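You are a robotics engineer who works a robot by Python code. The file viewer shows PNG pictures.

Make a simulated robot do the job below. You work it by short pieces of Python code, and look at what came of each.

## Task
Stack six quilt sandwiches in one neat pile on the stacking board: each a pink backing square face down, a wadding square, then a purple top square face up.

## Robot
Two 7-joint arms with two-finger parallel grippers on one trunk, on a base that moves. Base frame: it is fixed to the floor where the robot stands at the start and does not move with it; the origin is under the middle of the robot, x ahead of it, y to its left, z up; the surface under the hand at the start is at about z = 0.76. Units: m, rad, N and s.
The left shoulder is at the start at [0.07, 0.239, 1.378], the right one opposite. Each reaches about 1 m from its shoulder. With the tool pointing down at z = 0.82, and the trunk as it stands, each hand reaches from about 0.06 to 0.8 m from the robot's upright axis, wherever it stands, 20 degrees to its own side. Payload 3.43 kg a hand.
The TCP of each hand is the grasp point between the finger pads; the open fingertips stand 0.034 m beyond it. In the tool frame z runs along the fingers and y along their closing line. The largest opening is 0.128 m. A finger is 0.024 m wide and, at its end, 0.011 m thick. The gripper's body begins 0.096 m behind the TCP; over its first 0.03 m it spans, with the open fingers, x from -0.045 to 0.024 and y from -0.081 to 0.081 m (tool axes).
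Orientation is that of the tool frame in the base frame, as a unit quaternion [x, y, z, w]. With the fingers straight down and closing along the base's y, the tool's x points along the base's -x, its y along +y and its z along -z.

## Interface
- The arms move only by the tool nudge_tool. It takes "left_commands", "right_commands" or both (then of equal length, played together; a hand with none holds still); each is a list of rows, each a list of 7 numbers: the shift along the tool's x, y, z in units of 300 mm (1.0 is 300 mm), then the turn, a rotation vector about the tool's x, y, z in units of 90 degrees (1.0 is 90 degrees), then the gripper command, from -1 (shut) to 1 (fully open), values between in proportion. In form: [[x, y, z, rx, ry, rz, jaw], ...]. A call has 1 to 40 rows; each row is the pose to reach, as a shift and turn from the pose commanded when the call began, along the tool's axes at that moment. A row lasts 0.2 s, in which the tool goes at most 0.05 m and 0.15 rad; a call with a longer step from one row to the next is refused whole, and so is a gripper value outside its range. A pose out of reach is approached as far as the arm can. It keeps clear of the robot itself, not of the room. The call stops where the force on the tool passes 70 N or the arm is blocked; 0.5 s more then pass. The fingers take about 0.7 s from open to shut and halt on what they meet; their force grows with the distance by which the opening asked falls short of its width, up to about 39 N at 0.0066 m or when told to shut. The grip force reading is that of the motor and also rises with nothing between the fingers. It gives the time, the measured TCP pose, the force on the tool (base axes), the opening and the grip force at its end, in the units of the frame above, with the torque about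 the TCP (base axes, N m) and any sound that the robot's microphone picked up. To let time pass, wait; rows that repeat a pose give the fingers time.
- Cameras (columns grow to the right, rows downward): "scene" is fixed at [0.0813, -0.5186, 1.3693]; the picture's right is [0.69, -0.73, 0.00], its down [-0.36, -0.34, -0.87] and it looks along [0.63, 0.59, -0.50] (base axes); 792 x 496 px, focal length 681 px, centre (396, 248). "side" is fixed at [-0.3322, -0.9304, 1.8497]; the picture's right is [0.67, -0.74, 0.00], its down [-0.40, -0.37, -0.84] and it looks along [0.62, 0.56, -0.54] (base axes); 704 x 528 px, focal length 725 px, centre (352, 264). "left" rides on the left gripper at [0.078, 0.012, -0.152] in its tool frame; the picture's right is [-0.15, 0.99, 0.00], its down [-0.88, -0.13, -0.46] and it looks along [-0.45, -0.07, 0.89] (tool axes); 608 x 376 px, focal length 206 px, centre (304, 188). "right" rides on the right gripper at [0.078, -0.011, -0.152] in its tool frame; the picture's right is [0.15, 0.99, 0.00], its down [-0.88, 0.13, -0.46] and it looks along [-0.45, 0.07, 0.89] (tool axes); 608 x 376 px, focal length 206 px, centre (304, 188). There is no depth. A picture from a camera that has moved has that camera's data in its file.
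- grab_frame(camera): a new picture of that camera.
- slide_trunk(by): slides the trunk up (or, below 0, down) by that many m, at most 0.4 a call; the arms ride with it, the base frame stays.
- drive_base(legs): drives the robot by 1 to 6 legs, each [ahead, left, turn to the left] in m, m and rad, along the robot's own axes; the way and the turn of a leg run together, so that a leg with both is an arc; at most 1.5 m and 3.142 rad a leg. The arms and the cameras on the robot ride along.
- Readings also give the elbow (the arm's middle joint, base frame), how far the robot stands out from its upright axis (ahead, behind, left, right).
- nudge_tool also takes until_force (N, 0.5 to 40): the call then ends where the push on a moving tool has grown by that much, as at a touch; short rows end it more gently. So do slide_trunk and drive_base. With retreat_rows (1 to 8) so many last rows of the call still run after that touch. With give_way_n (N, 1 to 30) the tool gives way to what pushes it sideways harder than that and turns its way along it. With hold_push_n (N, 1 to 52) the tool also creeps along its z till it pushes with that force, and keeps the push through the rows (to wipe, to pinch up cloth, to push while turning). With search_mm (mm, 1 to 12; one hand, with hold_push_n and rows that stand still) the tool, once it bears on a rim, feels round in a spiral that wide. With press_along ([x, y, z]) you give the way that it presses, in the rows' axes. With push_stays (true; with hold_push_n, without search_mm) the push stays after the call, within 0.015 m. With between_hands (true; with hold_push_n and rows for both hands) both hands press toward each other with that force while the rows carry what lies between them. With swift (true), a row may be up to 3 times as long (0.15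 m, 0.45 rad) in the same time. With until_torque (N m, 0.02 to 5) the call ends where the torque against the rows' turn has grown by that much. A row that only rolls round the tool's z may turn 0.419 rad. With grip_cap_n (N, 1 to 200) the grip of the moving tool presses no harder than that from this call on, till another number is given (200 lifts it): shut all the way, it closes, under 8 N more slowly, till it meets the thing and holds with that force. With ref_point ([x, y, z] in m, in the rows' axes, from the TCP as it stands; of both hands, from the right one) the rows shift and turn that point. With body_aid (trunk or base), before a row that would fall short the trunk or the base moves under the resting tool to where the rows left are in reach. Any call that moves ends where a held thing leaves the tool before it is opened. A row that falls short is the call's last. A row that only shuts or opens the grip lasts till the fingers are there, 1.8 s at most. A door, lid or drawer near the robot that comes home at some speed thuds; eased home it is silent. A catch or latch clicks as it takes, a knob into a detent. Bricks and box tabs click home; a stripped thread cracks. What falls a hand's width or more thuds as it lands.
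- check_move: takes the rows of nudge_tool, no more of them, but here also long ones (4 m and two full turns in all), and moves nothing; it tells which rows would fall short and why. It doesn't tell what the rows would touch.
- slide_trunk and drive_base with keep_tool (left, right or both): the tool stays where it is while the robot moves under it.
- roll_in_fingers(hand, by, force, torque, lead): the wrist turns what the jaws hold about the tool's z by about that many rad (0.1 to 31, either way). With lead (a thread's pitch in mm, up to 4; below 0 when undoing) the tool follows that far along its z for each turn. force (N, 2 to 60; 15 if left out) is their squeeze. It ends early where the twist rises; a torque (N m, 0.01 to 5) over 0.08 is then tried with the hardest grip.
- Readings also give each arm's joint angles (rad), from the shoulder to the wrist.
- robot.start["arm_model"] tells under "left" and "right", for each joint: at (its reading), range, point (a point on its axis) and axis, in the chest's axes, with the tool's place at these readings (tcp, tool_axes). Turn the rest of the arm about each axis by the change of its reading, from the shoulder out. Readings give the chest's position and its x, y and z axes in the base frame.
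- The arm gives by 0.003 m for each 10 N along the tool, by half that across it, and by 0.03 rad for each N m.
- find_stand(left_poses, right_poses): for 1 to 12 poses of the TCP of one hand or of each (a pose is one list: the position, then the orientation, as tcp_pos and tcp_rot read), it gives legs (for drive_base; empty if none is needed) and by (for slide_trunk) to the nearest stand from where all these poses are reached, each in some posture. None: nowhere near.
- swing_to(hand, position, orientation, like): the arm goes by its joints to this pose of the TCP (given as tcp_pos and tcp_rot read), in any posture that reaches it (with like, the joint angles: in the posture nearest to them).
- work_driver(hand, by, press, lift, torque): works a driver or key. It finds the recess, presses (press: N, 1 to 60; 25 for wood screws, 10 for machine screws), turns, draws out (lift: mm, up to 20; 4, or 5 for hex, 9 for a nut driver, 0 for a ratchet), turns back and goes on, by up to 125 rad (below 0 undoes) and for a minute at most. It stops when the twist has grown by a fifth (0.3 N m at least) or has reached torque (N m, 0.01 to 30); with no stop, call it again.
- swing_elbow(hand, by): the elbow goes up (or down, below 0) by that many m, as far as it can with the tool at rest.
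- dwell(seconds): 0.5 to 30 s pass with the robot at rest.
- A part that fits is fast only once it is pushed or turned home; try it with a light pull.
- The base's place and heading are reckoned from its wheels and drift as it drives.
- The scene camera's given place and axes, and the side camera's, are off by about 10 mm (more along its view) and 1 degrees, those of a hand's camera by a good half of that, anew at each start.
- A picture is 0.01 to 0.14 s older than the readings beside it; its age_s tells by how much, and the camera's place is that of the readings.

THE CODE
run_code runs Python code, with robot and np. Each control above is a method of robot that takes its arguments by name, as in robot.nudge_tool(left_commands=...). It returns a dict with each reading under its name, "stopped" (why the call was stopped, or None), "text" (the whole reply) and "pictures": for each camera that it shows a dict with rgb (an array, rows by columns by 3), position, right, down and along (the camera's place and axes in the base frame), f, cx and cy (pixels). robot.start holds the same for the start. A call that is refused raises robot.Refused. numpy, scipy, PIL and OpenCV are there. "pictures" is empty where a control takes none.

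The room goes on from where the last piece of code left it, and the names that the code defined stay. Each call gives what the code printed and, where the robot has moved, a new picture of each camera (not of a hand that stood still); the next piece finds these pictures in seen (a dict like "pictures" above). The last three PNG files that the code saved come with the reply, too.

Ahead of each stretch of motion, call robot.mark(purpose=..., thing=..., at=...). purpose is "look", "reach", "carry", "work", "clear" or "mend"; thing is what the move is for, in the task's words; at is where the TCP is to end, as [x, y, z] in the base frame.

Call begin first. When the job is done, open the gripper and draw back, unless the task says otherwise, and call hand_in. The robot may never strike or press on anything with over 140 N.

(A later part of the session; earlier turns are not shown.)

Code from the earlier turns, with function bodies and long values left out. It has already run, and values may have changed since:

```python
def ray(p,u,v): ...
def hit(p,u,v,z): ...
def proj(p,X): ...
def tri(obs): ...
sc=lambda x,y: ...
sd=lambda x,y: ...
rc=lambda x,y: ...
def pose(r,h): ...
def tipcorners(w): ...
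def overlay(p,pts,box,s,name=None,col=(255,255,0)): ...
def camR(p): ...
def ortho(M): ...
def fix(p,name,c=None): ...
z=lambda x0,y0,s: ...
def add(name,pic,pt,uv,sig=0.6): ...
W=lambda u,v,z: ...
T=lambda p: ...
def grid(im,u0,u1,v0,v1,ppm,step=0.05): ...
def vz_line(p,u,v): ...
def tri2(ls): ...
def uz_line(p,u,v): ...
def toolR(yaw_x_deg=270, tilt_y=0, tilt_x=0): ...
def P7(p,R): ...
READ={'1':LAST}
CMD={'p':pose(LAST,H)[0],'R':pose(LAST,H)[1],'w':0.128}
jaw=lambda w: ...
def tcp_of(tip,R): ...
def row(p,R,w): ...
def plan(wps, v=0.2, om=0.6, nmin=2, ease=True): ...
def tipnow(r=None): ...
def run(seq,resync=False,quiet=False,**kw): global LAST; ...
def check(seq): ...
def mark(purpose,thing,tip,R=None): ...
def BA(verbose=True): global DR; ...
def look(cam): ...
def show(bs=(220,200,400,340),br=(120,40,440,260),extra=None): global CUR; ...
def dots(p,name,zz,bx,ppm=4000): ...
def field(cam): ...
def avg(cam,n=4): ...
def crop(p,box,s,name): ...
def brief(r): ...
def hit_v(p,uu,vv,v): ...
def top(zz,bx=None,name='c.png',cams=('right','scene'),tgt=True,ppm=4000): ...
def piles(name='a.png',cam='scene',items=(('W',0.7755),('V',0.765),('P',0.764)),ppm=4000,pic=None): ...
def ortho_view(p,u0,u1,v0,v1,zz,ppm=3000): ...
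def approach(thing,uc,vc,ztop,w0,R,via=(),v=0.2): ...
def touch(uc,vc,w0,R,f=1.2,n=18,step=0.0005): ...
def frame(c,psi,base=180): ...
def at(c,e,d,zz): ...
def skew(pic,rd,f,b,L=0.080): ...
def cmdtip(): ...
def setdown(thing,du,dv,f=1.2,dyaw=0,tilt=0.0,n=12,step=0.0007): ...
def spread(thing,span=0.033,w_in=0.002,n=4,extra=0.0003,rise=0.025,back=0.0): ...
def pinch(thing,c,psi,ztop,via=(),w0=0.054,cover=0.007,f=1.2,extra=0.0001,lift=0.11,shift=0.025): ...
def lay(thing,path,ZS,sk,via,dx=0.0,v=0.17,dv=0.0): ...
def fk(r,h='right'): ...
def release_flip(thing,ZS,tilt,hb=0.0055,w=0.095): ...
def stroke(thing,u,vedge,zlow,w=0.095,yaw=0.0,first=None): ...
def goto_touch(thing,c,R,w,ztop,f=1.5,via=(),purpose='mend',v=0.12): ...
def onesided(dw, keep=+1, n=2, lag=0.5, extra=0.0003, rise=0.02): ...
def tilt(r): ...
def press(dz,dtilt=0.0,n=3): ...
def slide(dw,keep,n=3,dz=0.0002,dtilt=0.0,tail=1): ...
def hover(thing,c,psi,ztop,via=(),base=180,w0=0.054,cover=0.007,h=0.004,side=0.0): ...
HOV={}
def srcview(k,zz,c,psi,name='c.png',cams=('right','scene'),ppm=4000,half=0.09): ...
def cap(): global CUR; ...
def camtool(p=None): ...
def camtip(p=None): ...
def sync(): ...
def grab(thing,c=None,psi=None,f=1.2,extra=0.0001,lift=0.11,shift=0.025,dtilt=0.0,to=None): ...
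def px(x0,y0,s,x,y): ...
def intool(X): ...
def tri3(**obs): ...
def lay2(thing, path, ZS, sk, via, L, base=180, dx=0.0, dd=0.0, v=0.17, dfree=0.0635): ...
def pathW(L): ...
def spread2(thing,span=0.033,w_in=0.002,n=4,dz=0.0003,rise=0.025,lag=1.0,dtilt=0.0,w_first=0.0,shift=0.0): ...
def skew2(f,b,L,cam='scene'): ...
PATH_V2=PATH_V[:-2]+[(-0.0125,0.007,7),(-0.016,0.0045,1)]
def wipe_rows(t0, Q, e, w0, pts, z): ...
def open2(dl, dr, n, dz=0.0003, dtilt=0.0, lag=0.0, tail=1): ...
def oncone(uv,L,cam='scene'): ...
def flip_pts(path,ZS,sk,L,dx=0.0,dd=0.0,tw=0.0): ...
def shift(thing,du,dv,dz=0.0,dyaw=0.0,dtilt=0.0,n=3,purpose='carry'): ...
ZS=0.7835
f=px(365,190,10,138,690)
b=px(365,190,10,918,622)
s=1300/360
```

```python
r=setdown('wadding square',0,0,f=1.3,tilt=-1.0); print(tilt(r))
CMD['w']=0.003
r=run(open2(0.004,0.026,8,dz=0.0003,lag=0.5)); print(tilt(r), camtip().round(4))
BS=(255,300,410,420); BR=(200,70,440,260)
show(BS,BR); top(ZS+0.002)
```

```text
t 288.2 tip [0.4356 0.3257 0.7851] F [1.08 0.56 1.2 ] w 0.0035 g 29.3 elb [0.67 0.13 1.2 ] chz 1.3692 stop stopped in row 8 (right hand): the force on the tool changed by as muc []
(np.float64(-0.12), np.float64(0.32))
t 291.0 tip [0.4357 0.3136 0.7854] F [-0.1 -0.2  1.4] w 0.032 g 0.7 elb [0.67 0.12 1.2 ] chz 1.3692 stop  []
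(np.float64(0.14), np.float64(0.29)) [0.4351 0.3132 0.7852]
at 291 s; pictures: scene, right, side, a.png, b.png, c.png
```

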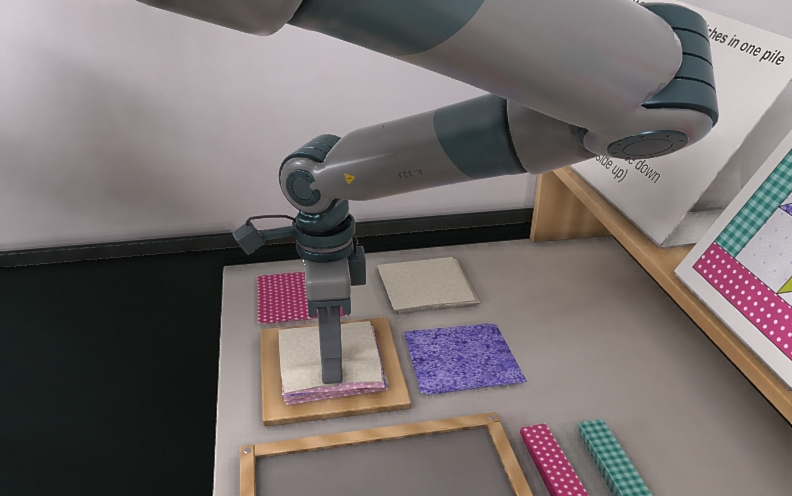

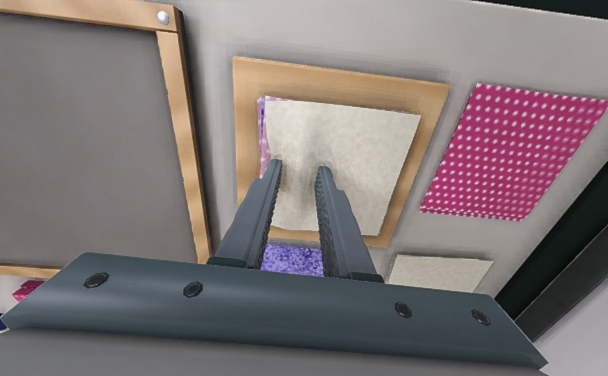

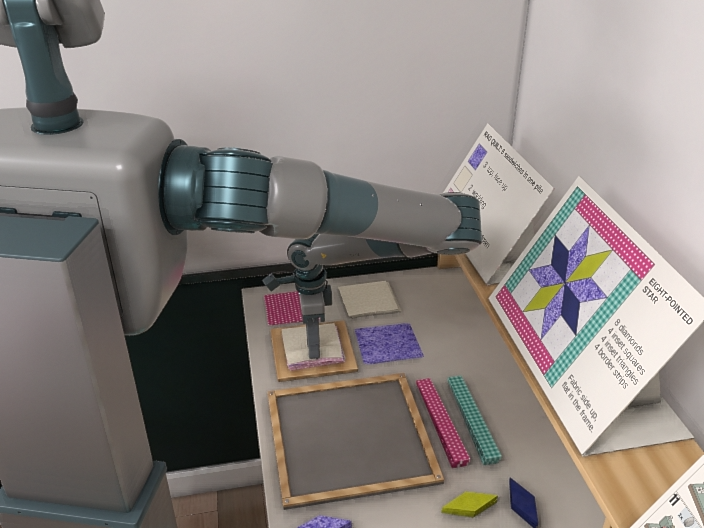

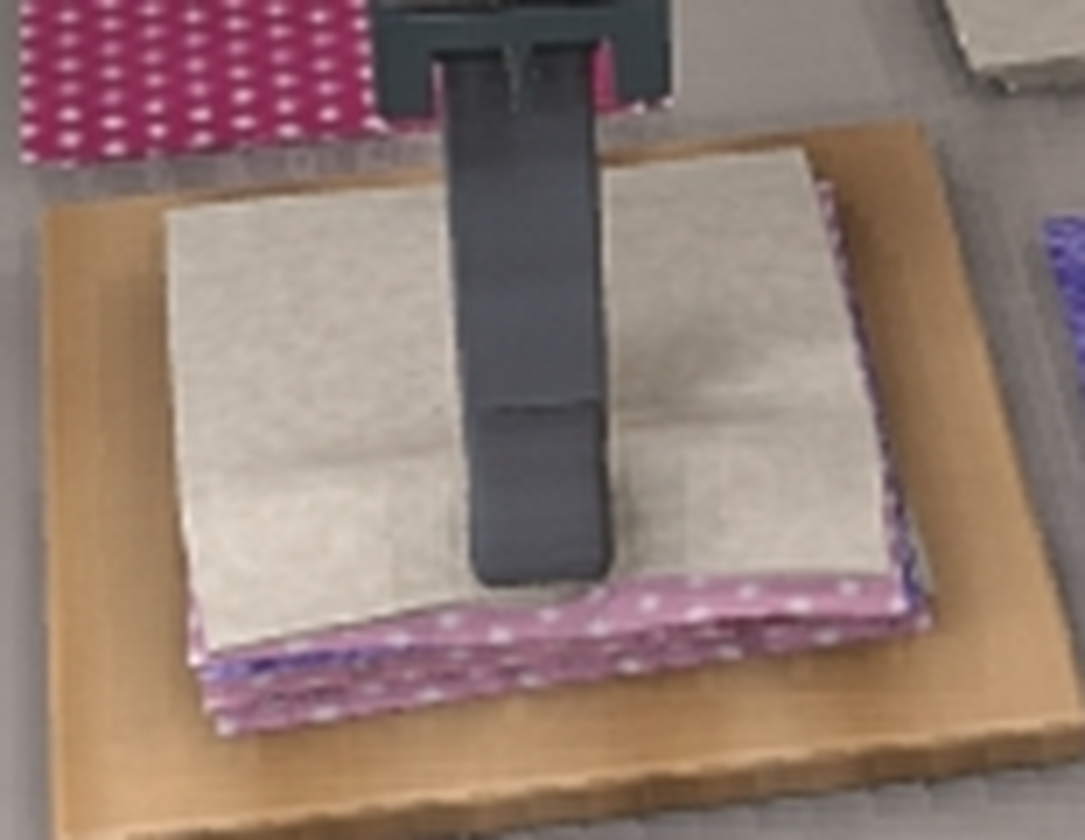

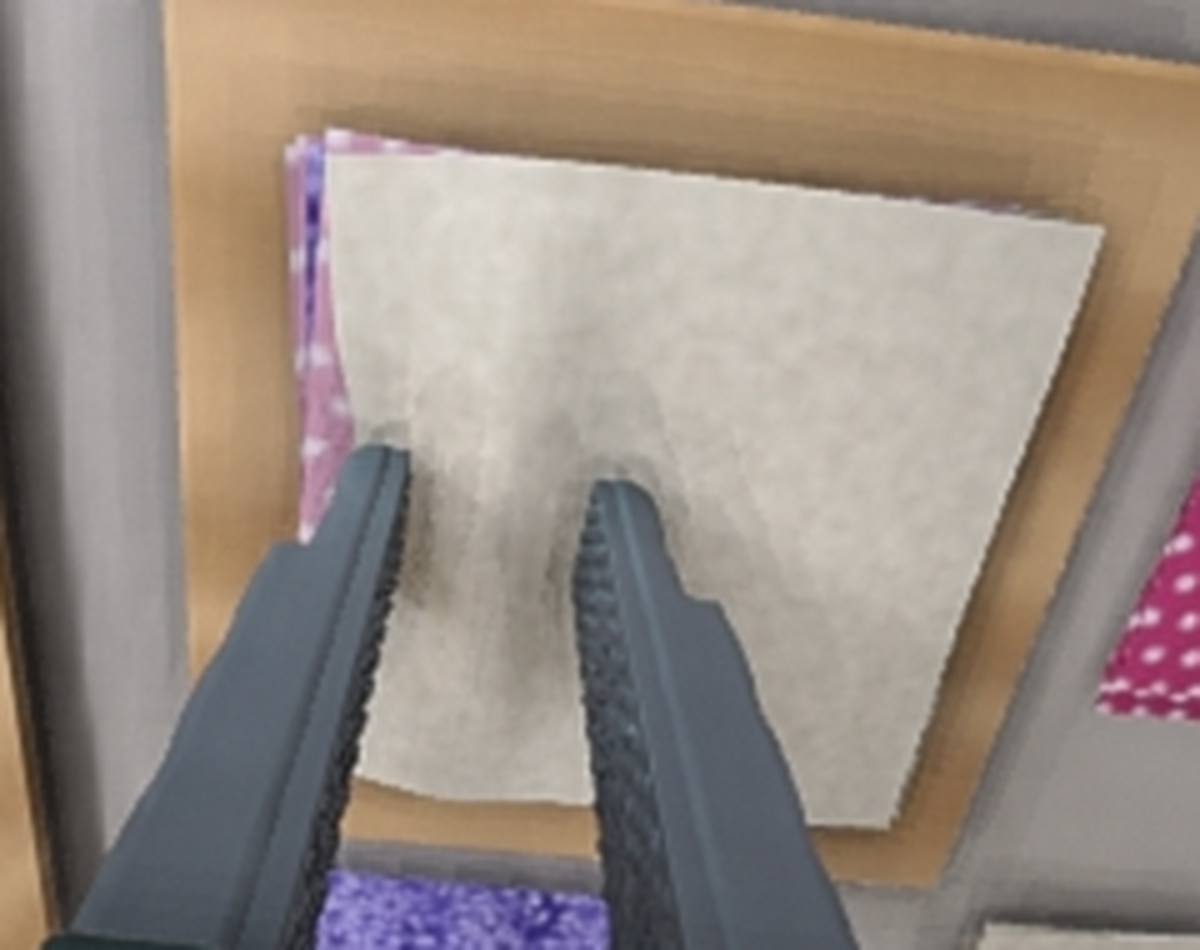

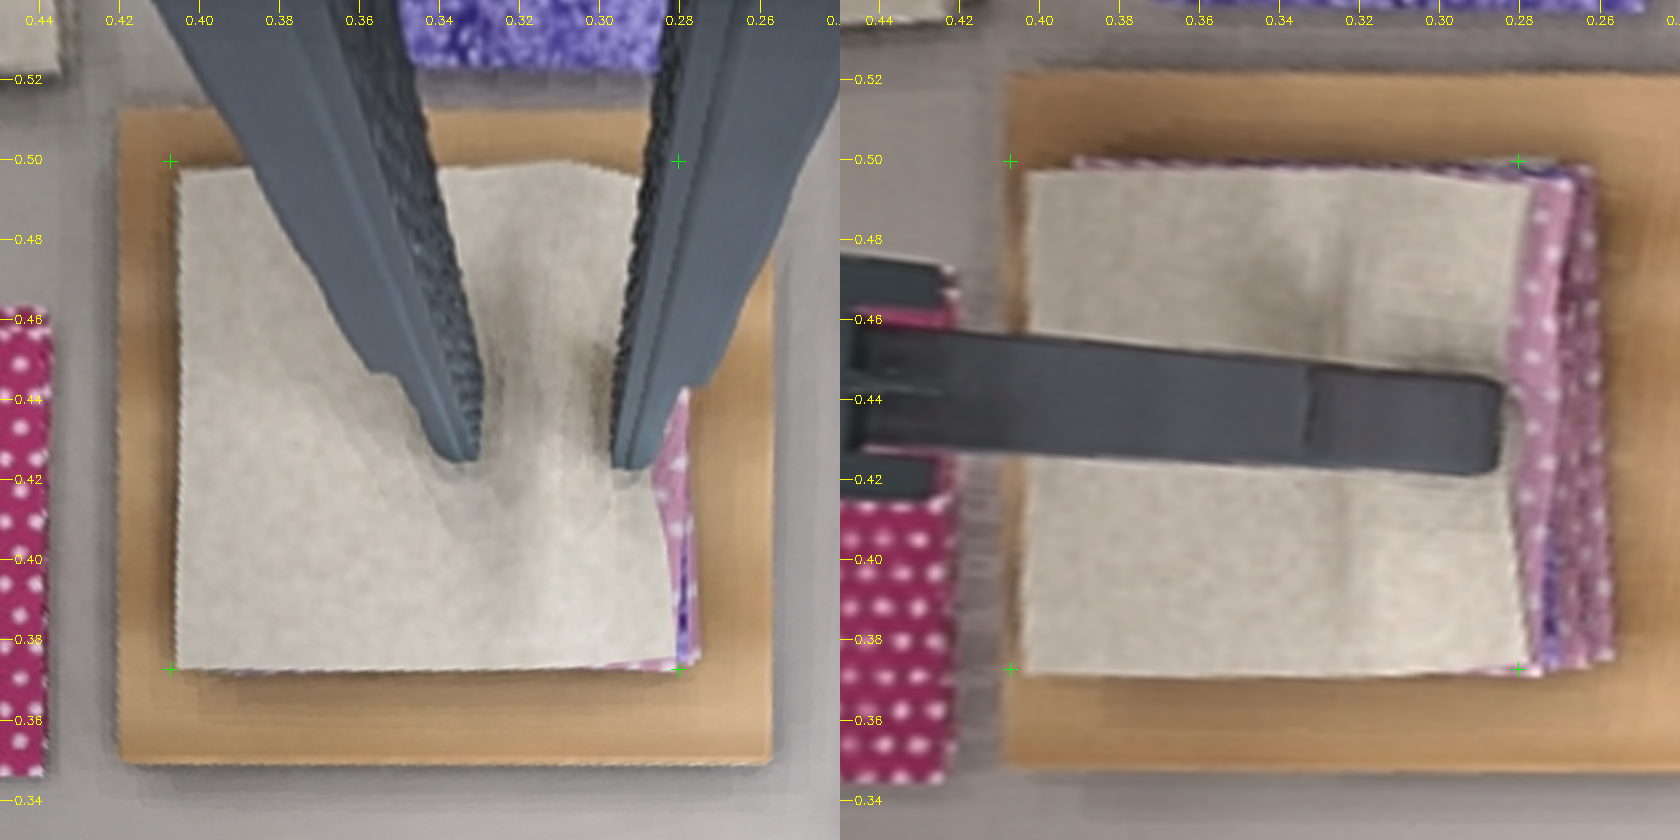

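```python
r=run(open2(0.001,0.004,2,dz=0.0,dtilt=-0.3,tail=1)); print(tilt(r))
t0=cmdtip(); Q=CMD['R']
hover('purple top square',(0.6077,0.3352),-1.45,0.7645,via=[((t0[0],t0[1],t0[2]+0.008),Q),(0.47,0.312,0.815),(0.57,0.307,0.80)],h=0.004)
cap(); srcview('V',0.763,(0.6077,0.3352),-1.45,name='b.png'); top(ZS+0.003,cams=('scene','side')); crop(CUR['scene'],BS,8,'a.png')
```

```text
t 291.7 tip [0.4339 0.3146 0.7852] F [0.28 0.96 1.3 ] w 0.0377 g 0.0 elb [0.67 0.12 1.2 ] chz 1.3692 stop  []
(np.float64(-0.44), np.float64(0.21))
t 294.2 tip [0.6096 0.3052 0.7687] F [-0.8 -0.6 -0.3] w 0.054 g 0.1 elb [0.7  0.05 1.25] chz 1.3691 stop  []
aim [0.607  0.3057 0.7645] tilt (np.float64(0.19), np.float64(-0.54))
at 294 s; pictures: scene, right, side, b.png, c.png, a.png
```

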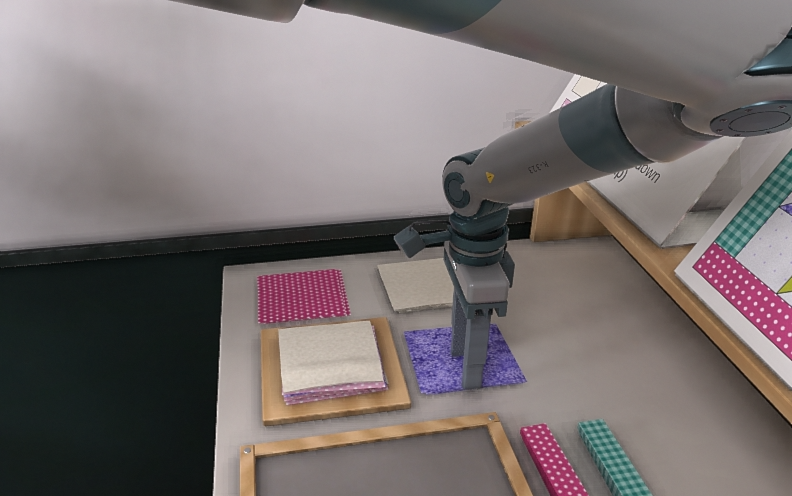

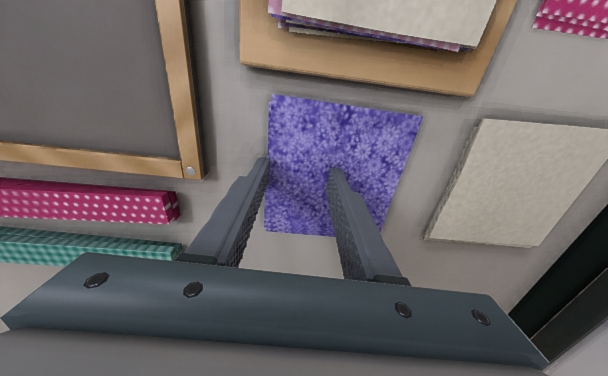

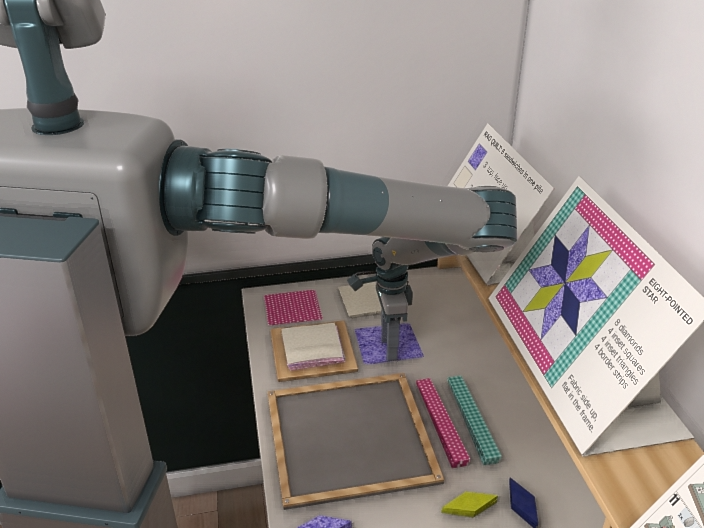

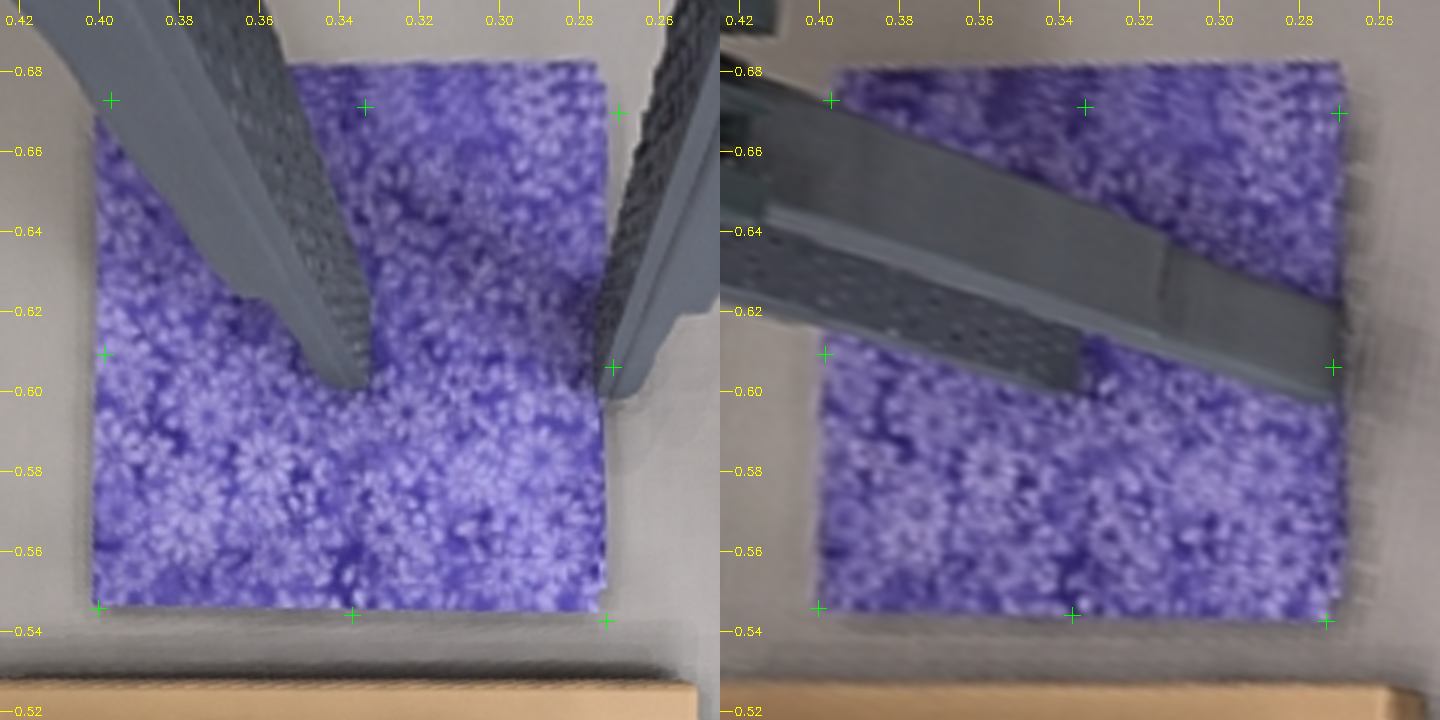

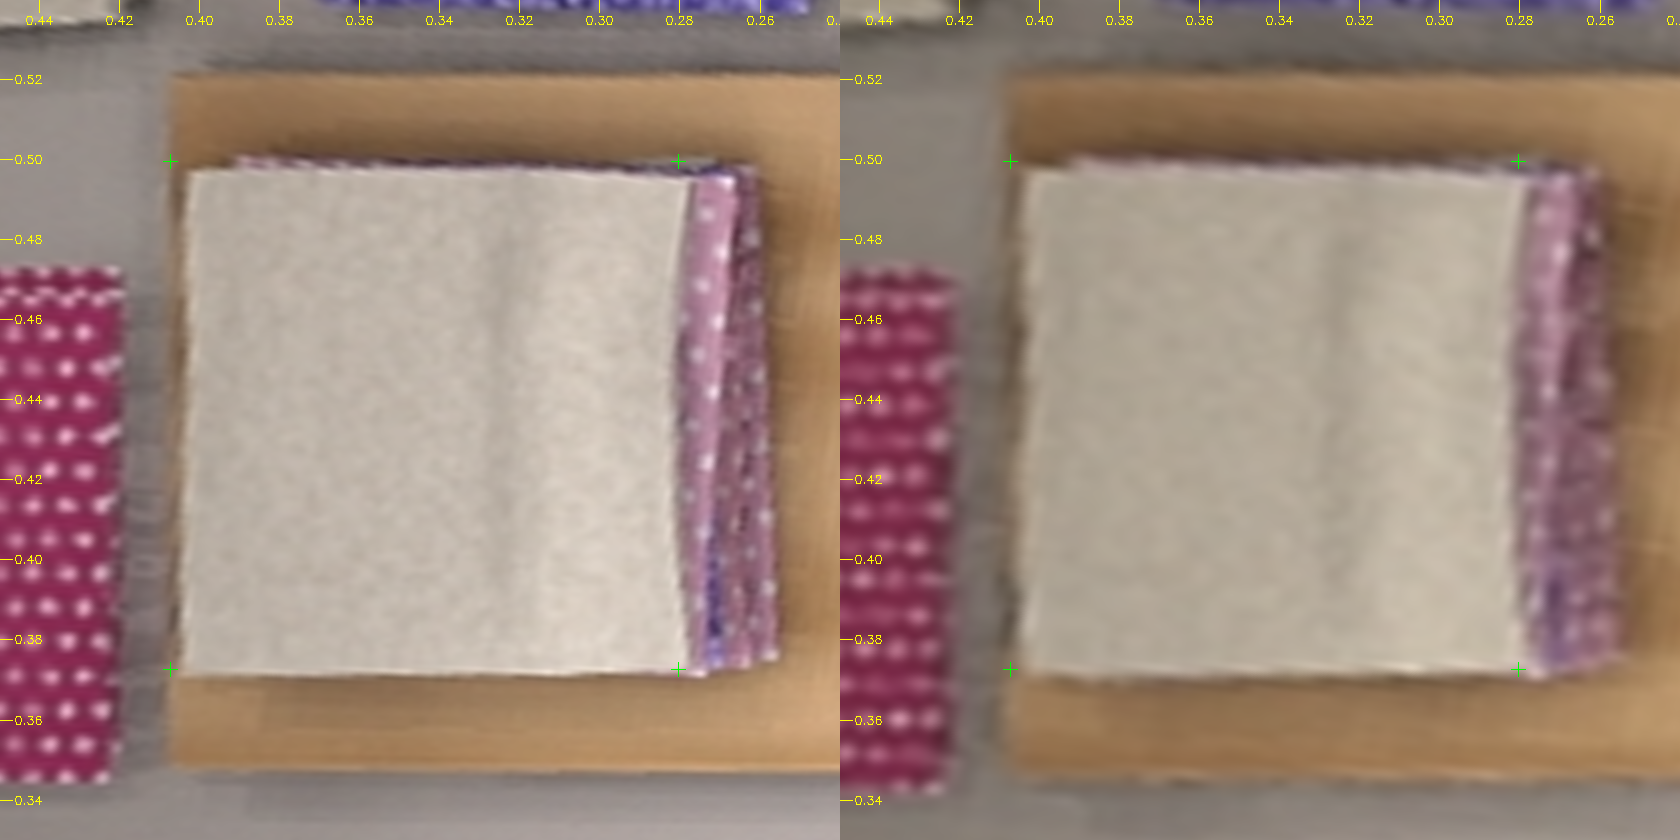

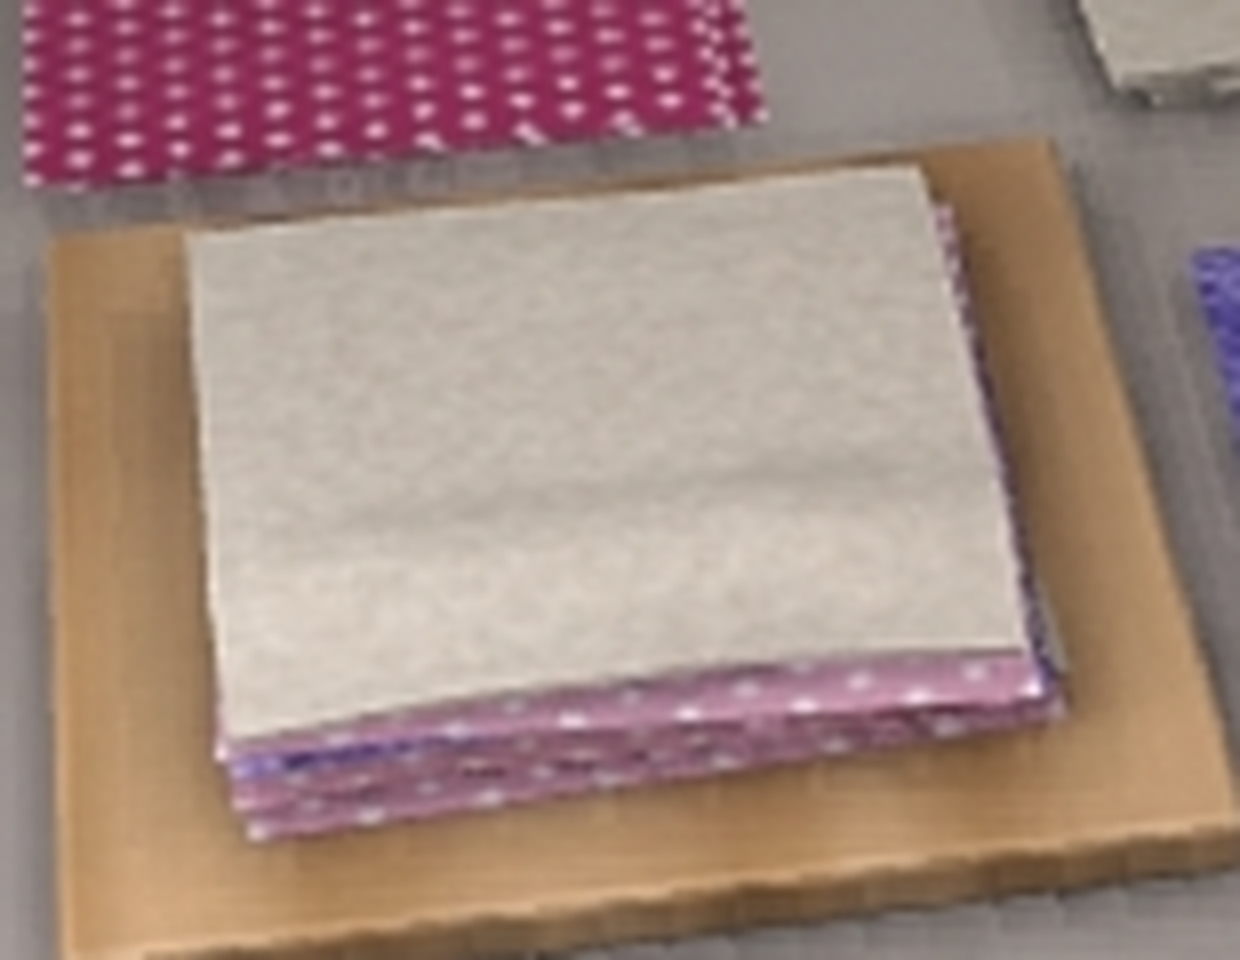

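```python
UC,VC,PSI=0.4355,0.341,0.0; ZS=0.7865
ok=grab('purple top square',c=(0.6093,0.3367),psi=-0.9,lift=0.128); print(ok, camtip().round(4))
cap(); crop(CUR['scene'],(400,240,540,350),9,'a.png'); crop(CUR['right'],(240,70,360,190),9,'b.png'); crop(CUR['side'],(345,270,445,350),12,'c.png')
```

```text
t 296.2 tip [0.6071 0.307  0.7641] F [ 1.  -0.   1.9] w 0.0541 g 0.1 elb [0.7  0.05 1.24] chz 1.3691 stop stopped in row 8 (right hand): the force on the tool changed by as muc []
tilt (np.float64(0.22), np.float64(0.07))
t 308.0 tip [0.6071 0.3071 0.7641] F [ 0.8  0.1 -0.3] w 0.0024 g 6.4 elb [0.7  0.05 1.24] chz 1.3691 stop  []
t 309.6 tip [0.608  0.3317 0.8914] F [0.08 0.56 0.1 ] w 0.0024 g 6.7 elb [0.72 0.04 1.3 ] chz 1.3691 stop  []
True [0.61   0.3299 0.8922]
at 310 s; pictures: scene, right, side, a.png, b.png, c.png
```

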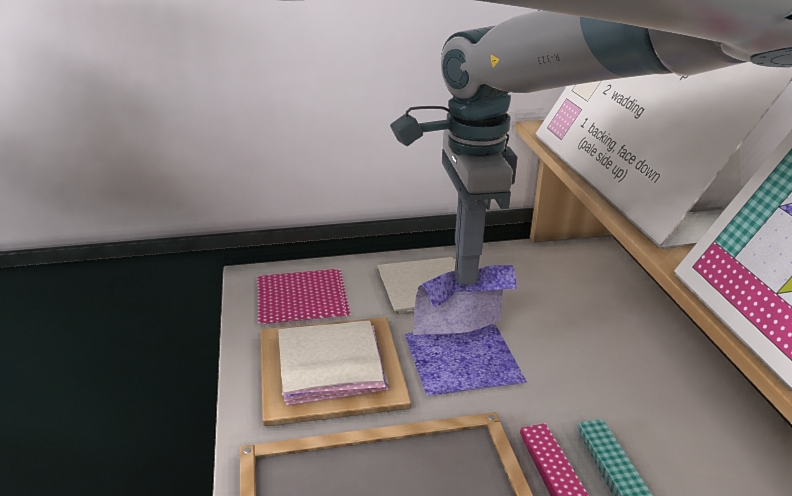

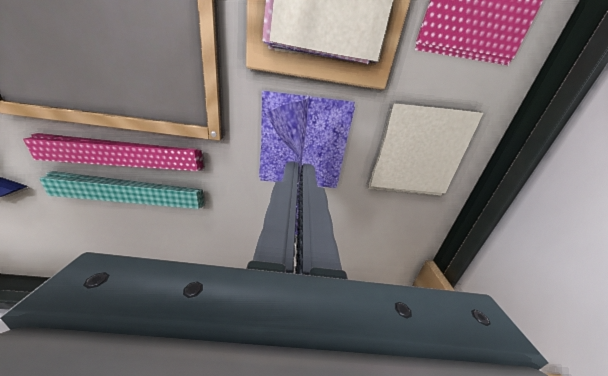

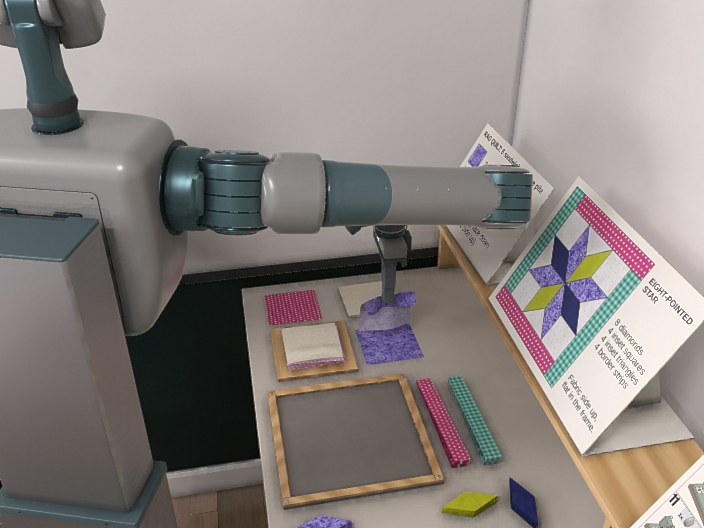

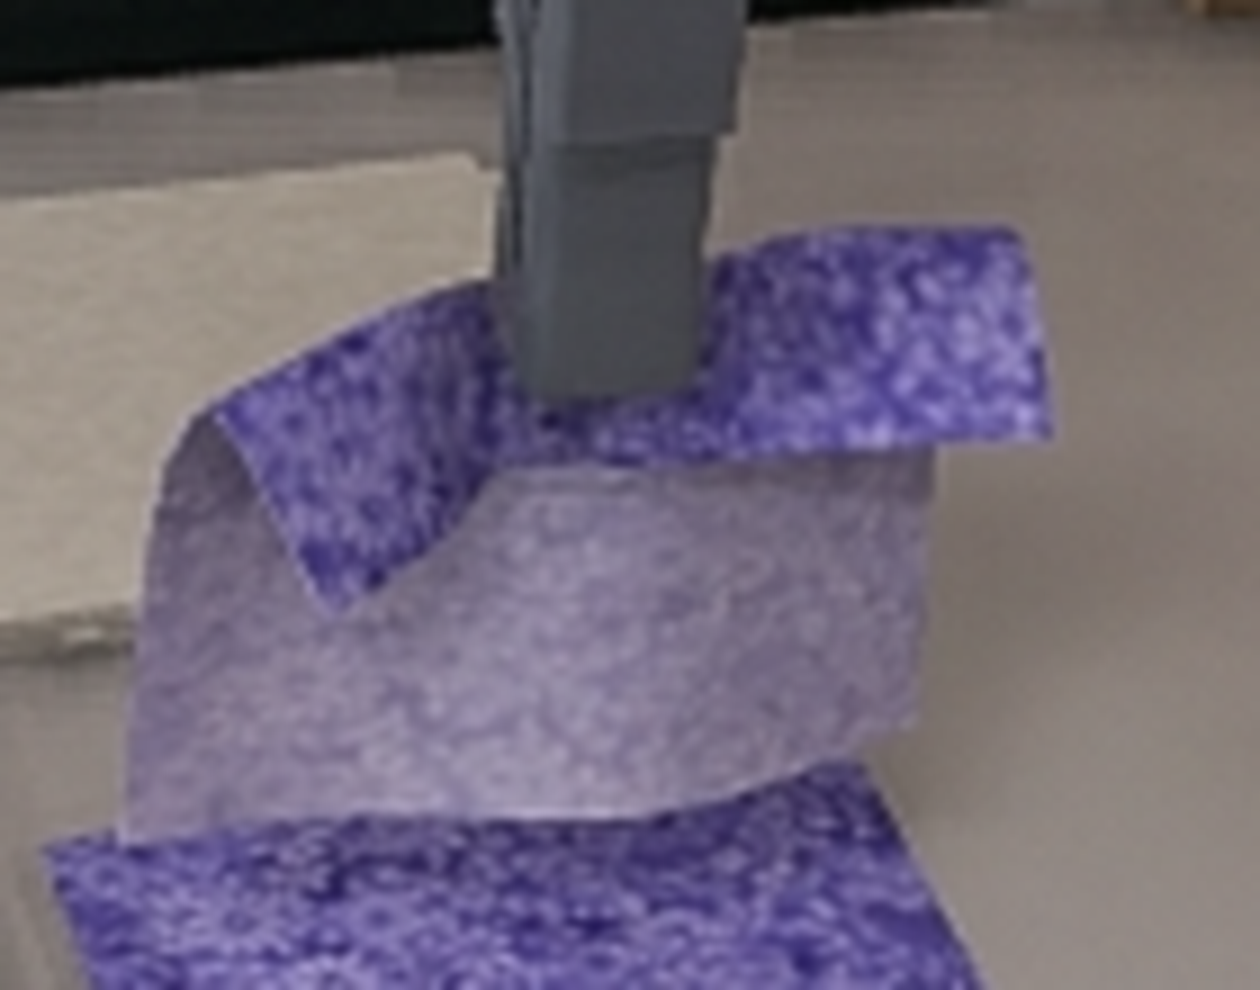

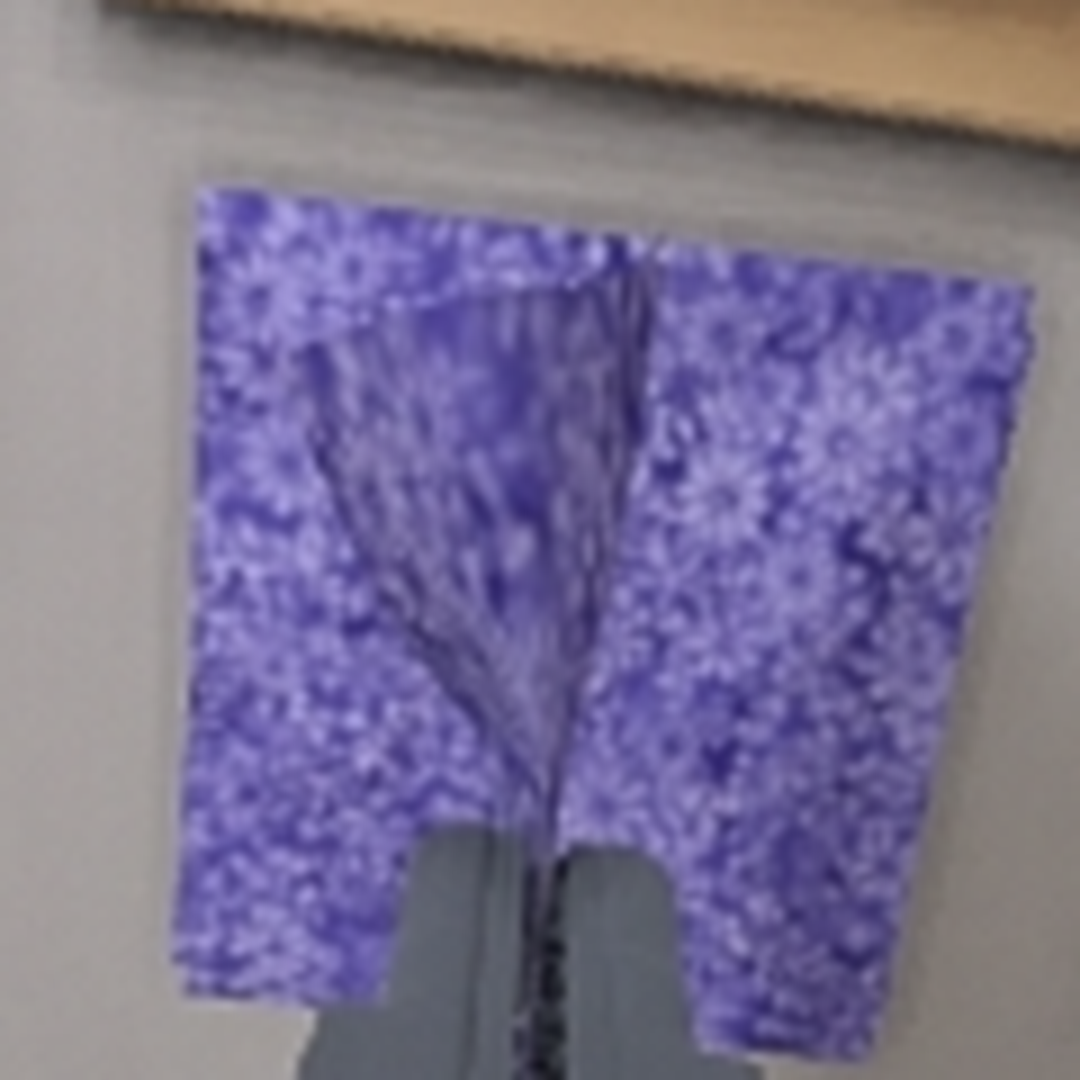

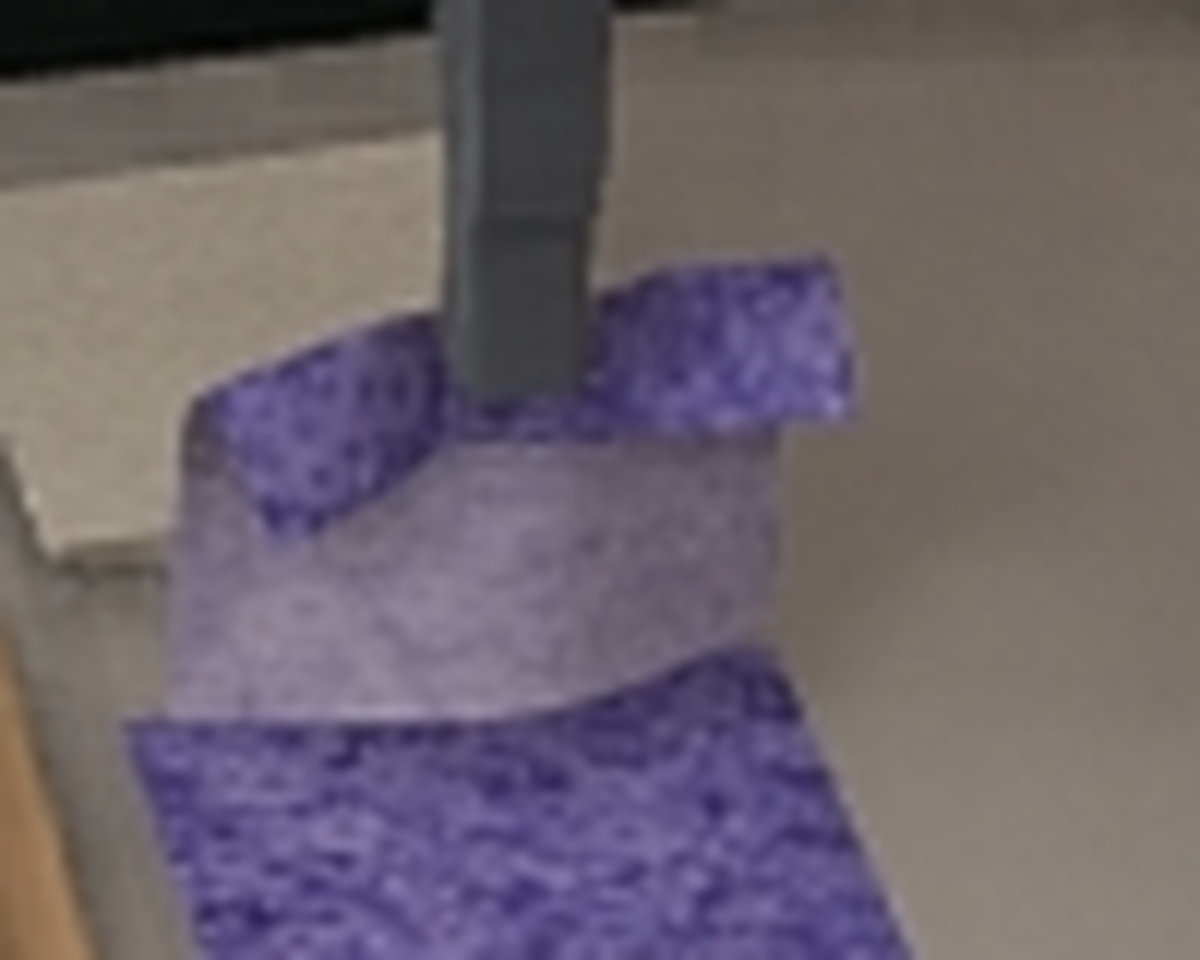

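```python
print([jaw(w) for w in (0.046,0.038,0.029,0.02,0.01,0.0)])
print(HOV['w0'], CMD['w'])
g=robot.grab_frame(camera='right'); print(g['text'][:1500])
```

```text
[-0.28125, -0.40625, -0.546875, -0.6875, -0.84375, -1.0]
0.054 0.0
taken
at 310 s; pictures: none, as the robot has not moved
```

```python
f=px(400,240,9,120,846); b=px(400,240,9,915,722)
for L in (0.076,0.080,0.084): skew2(f,b,L)
tri3(scene=f,right=px(240,70,9,625,238))
tri3(scene=px(400,240,9,335,612),right=px(240,70,9,300,350))
crop(READ['pinched'],(200,70,440,260),5,'b.png')
```

```text
L 0.076 corners [[0.0674, -0.0058, 0.0758], [-0.0543, 0.0062, 0.0758]] width 0.1217 skew 5.0
L 0.08 corners [[0.0663, -0.0005, 0.08], [-0.056, 0.0107, 0.0793]] width 0.1223 skew 3.7
L 0.084 corners [[0.0653, 0.0044, 0.0839], [-0.0576, 0.015, 0.0827]] width 0.1229 skew 2.6
table [0.5461 0.3332 0.8102] tool [0.0638 0.0023 0.0823] [array([ 1.5, -0. ]), array([ 0.6, -1.7])]
table [0.5623 0.2999 0.8729] tool [ 0.0473 -0.0308  0.0195] [array([-2.5,  0.3]), array([-0.9,  3.5])]
at 310 s; pictures: b.png
```

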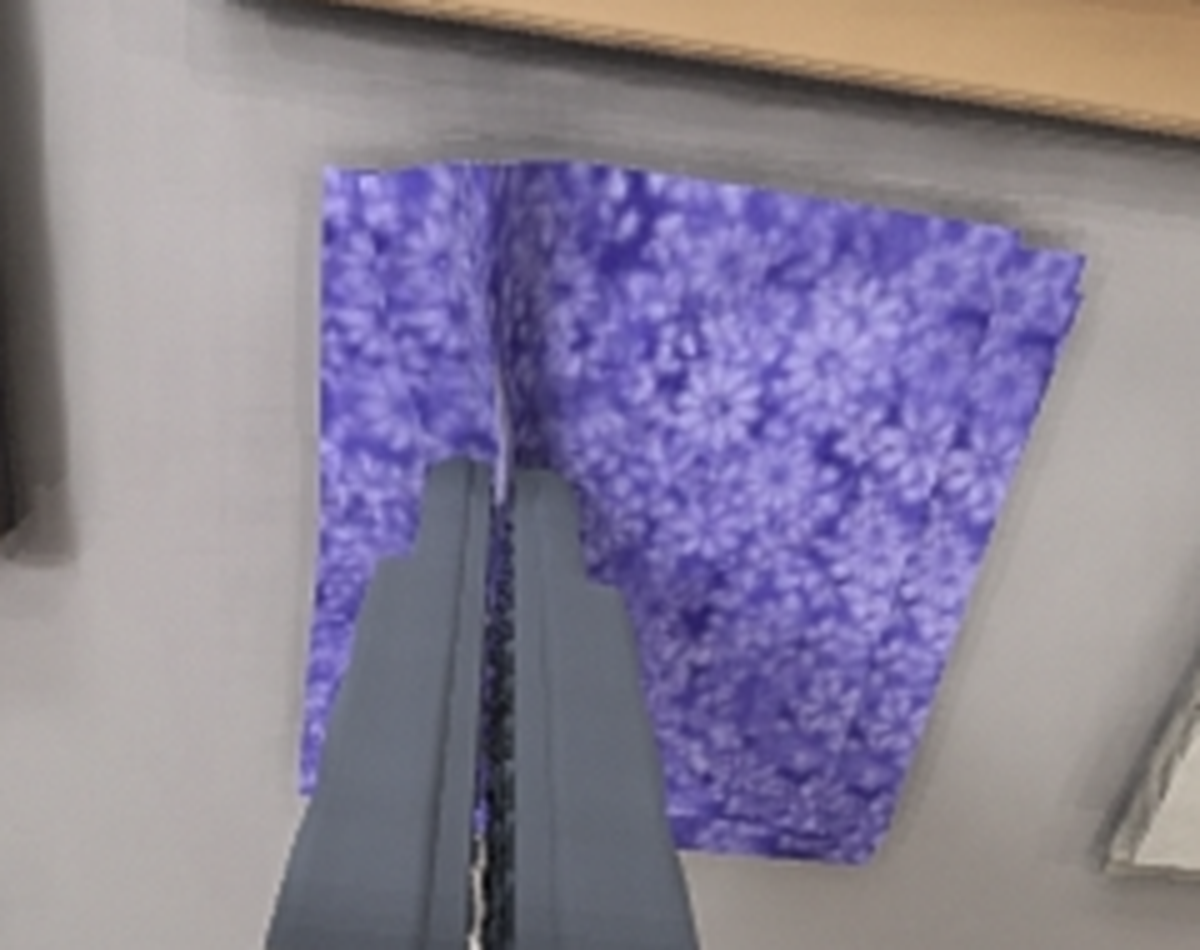

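```python
r=lay2('purple top square',PATH_V2,ZS,1.5,[(0.52,0.385,0.899)],0.080,dd=-0.002)
show(BS,BR); top(ZS+0.001)
```

```text
t 314.1 tip [0.4328 0.3254 0.7929] F [-1.82 -0.74  4.1 ] w 0.0024 g 6.7 elb [0.67 0.13 1.21] chz 1.3675 stop  []
aim [0.4355 0.323  0.791 ] settled [0.4323 0.3248 0.7929]
at 314 s; pictures: scene, right, side, a.png, b.png, c.png
```

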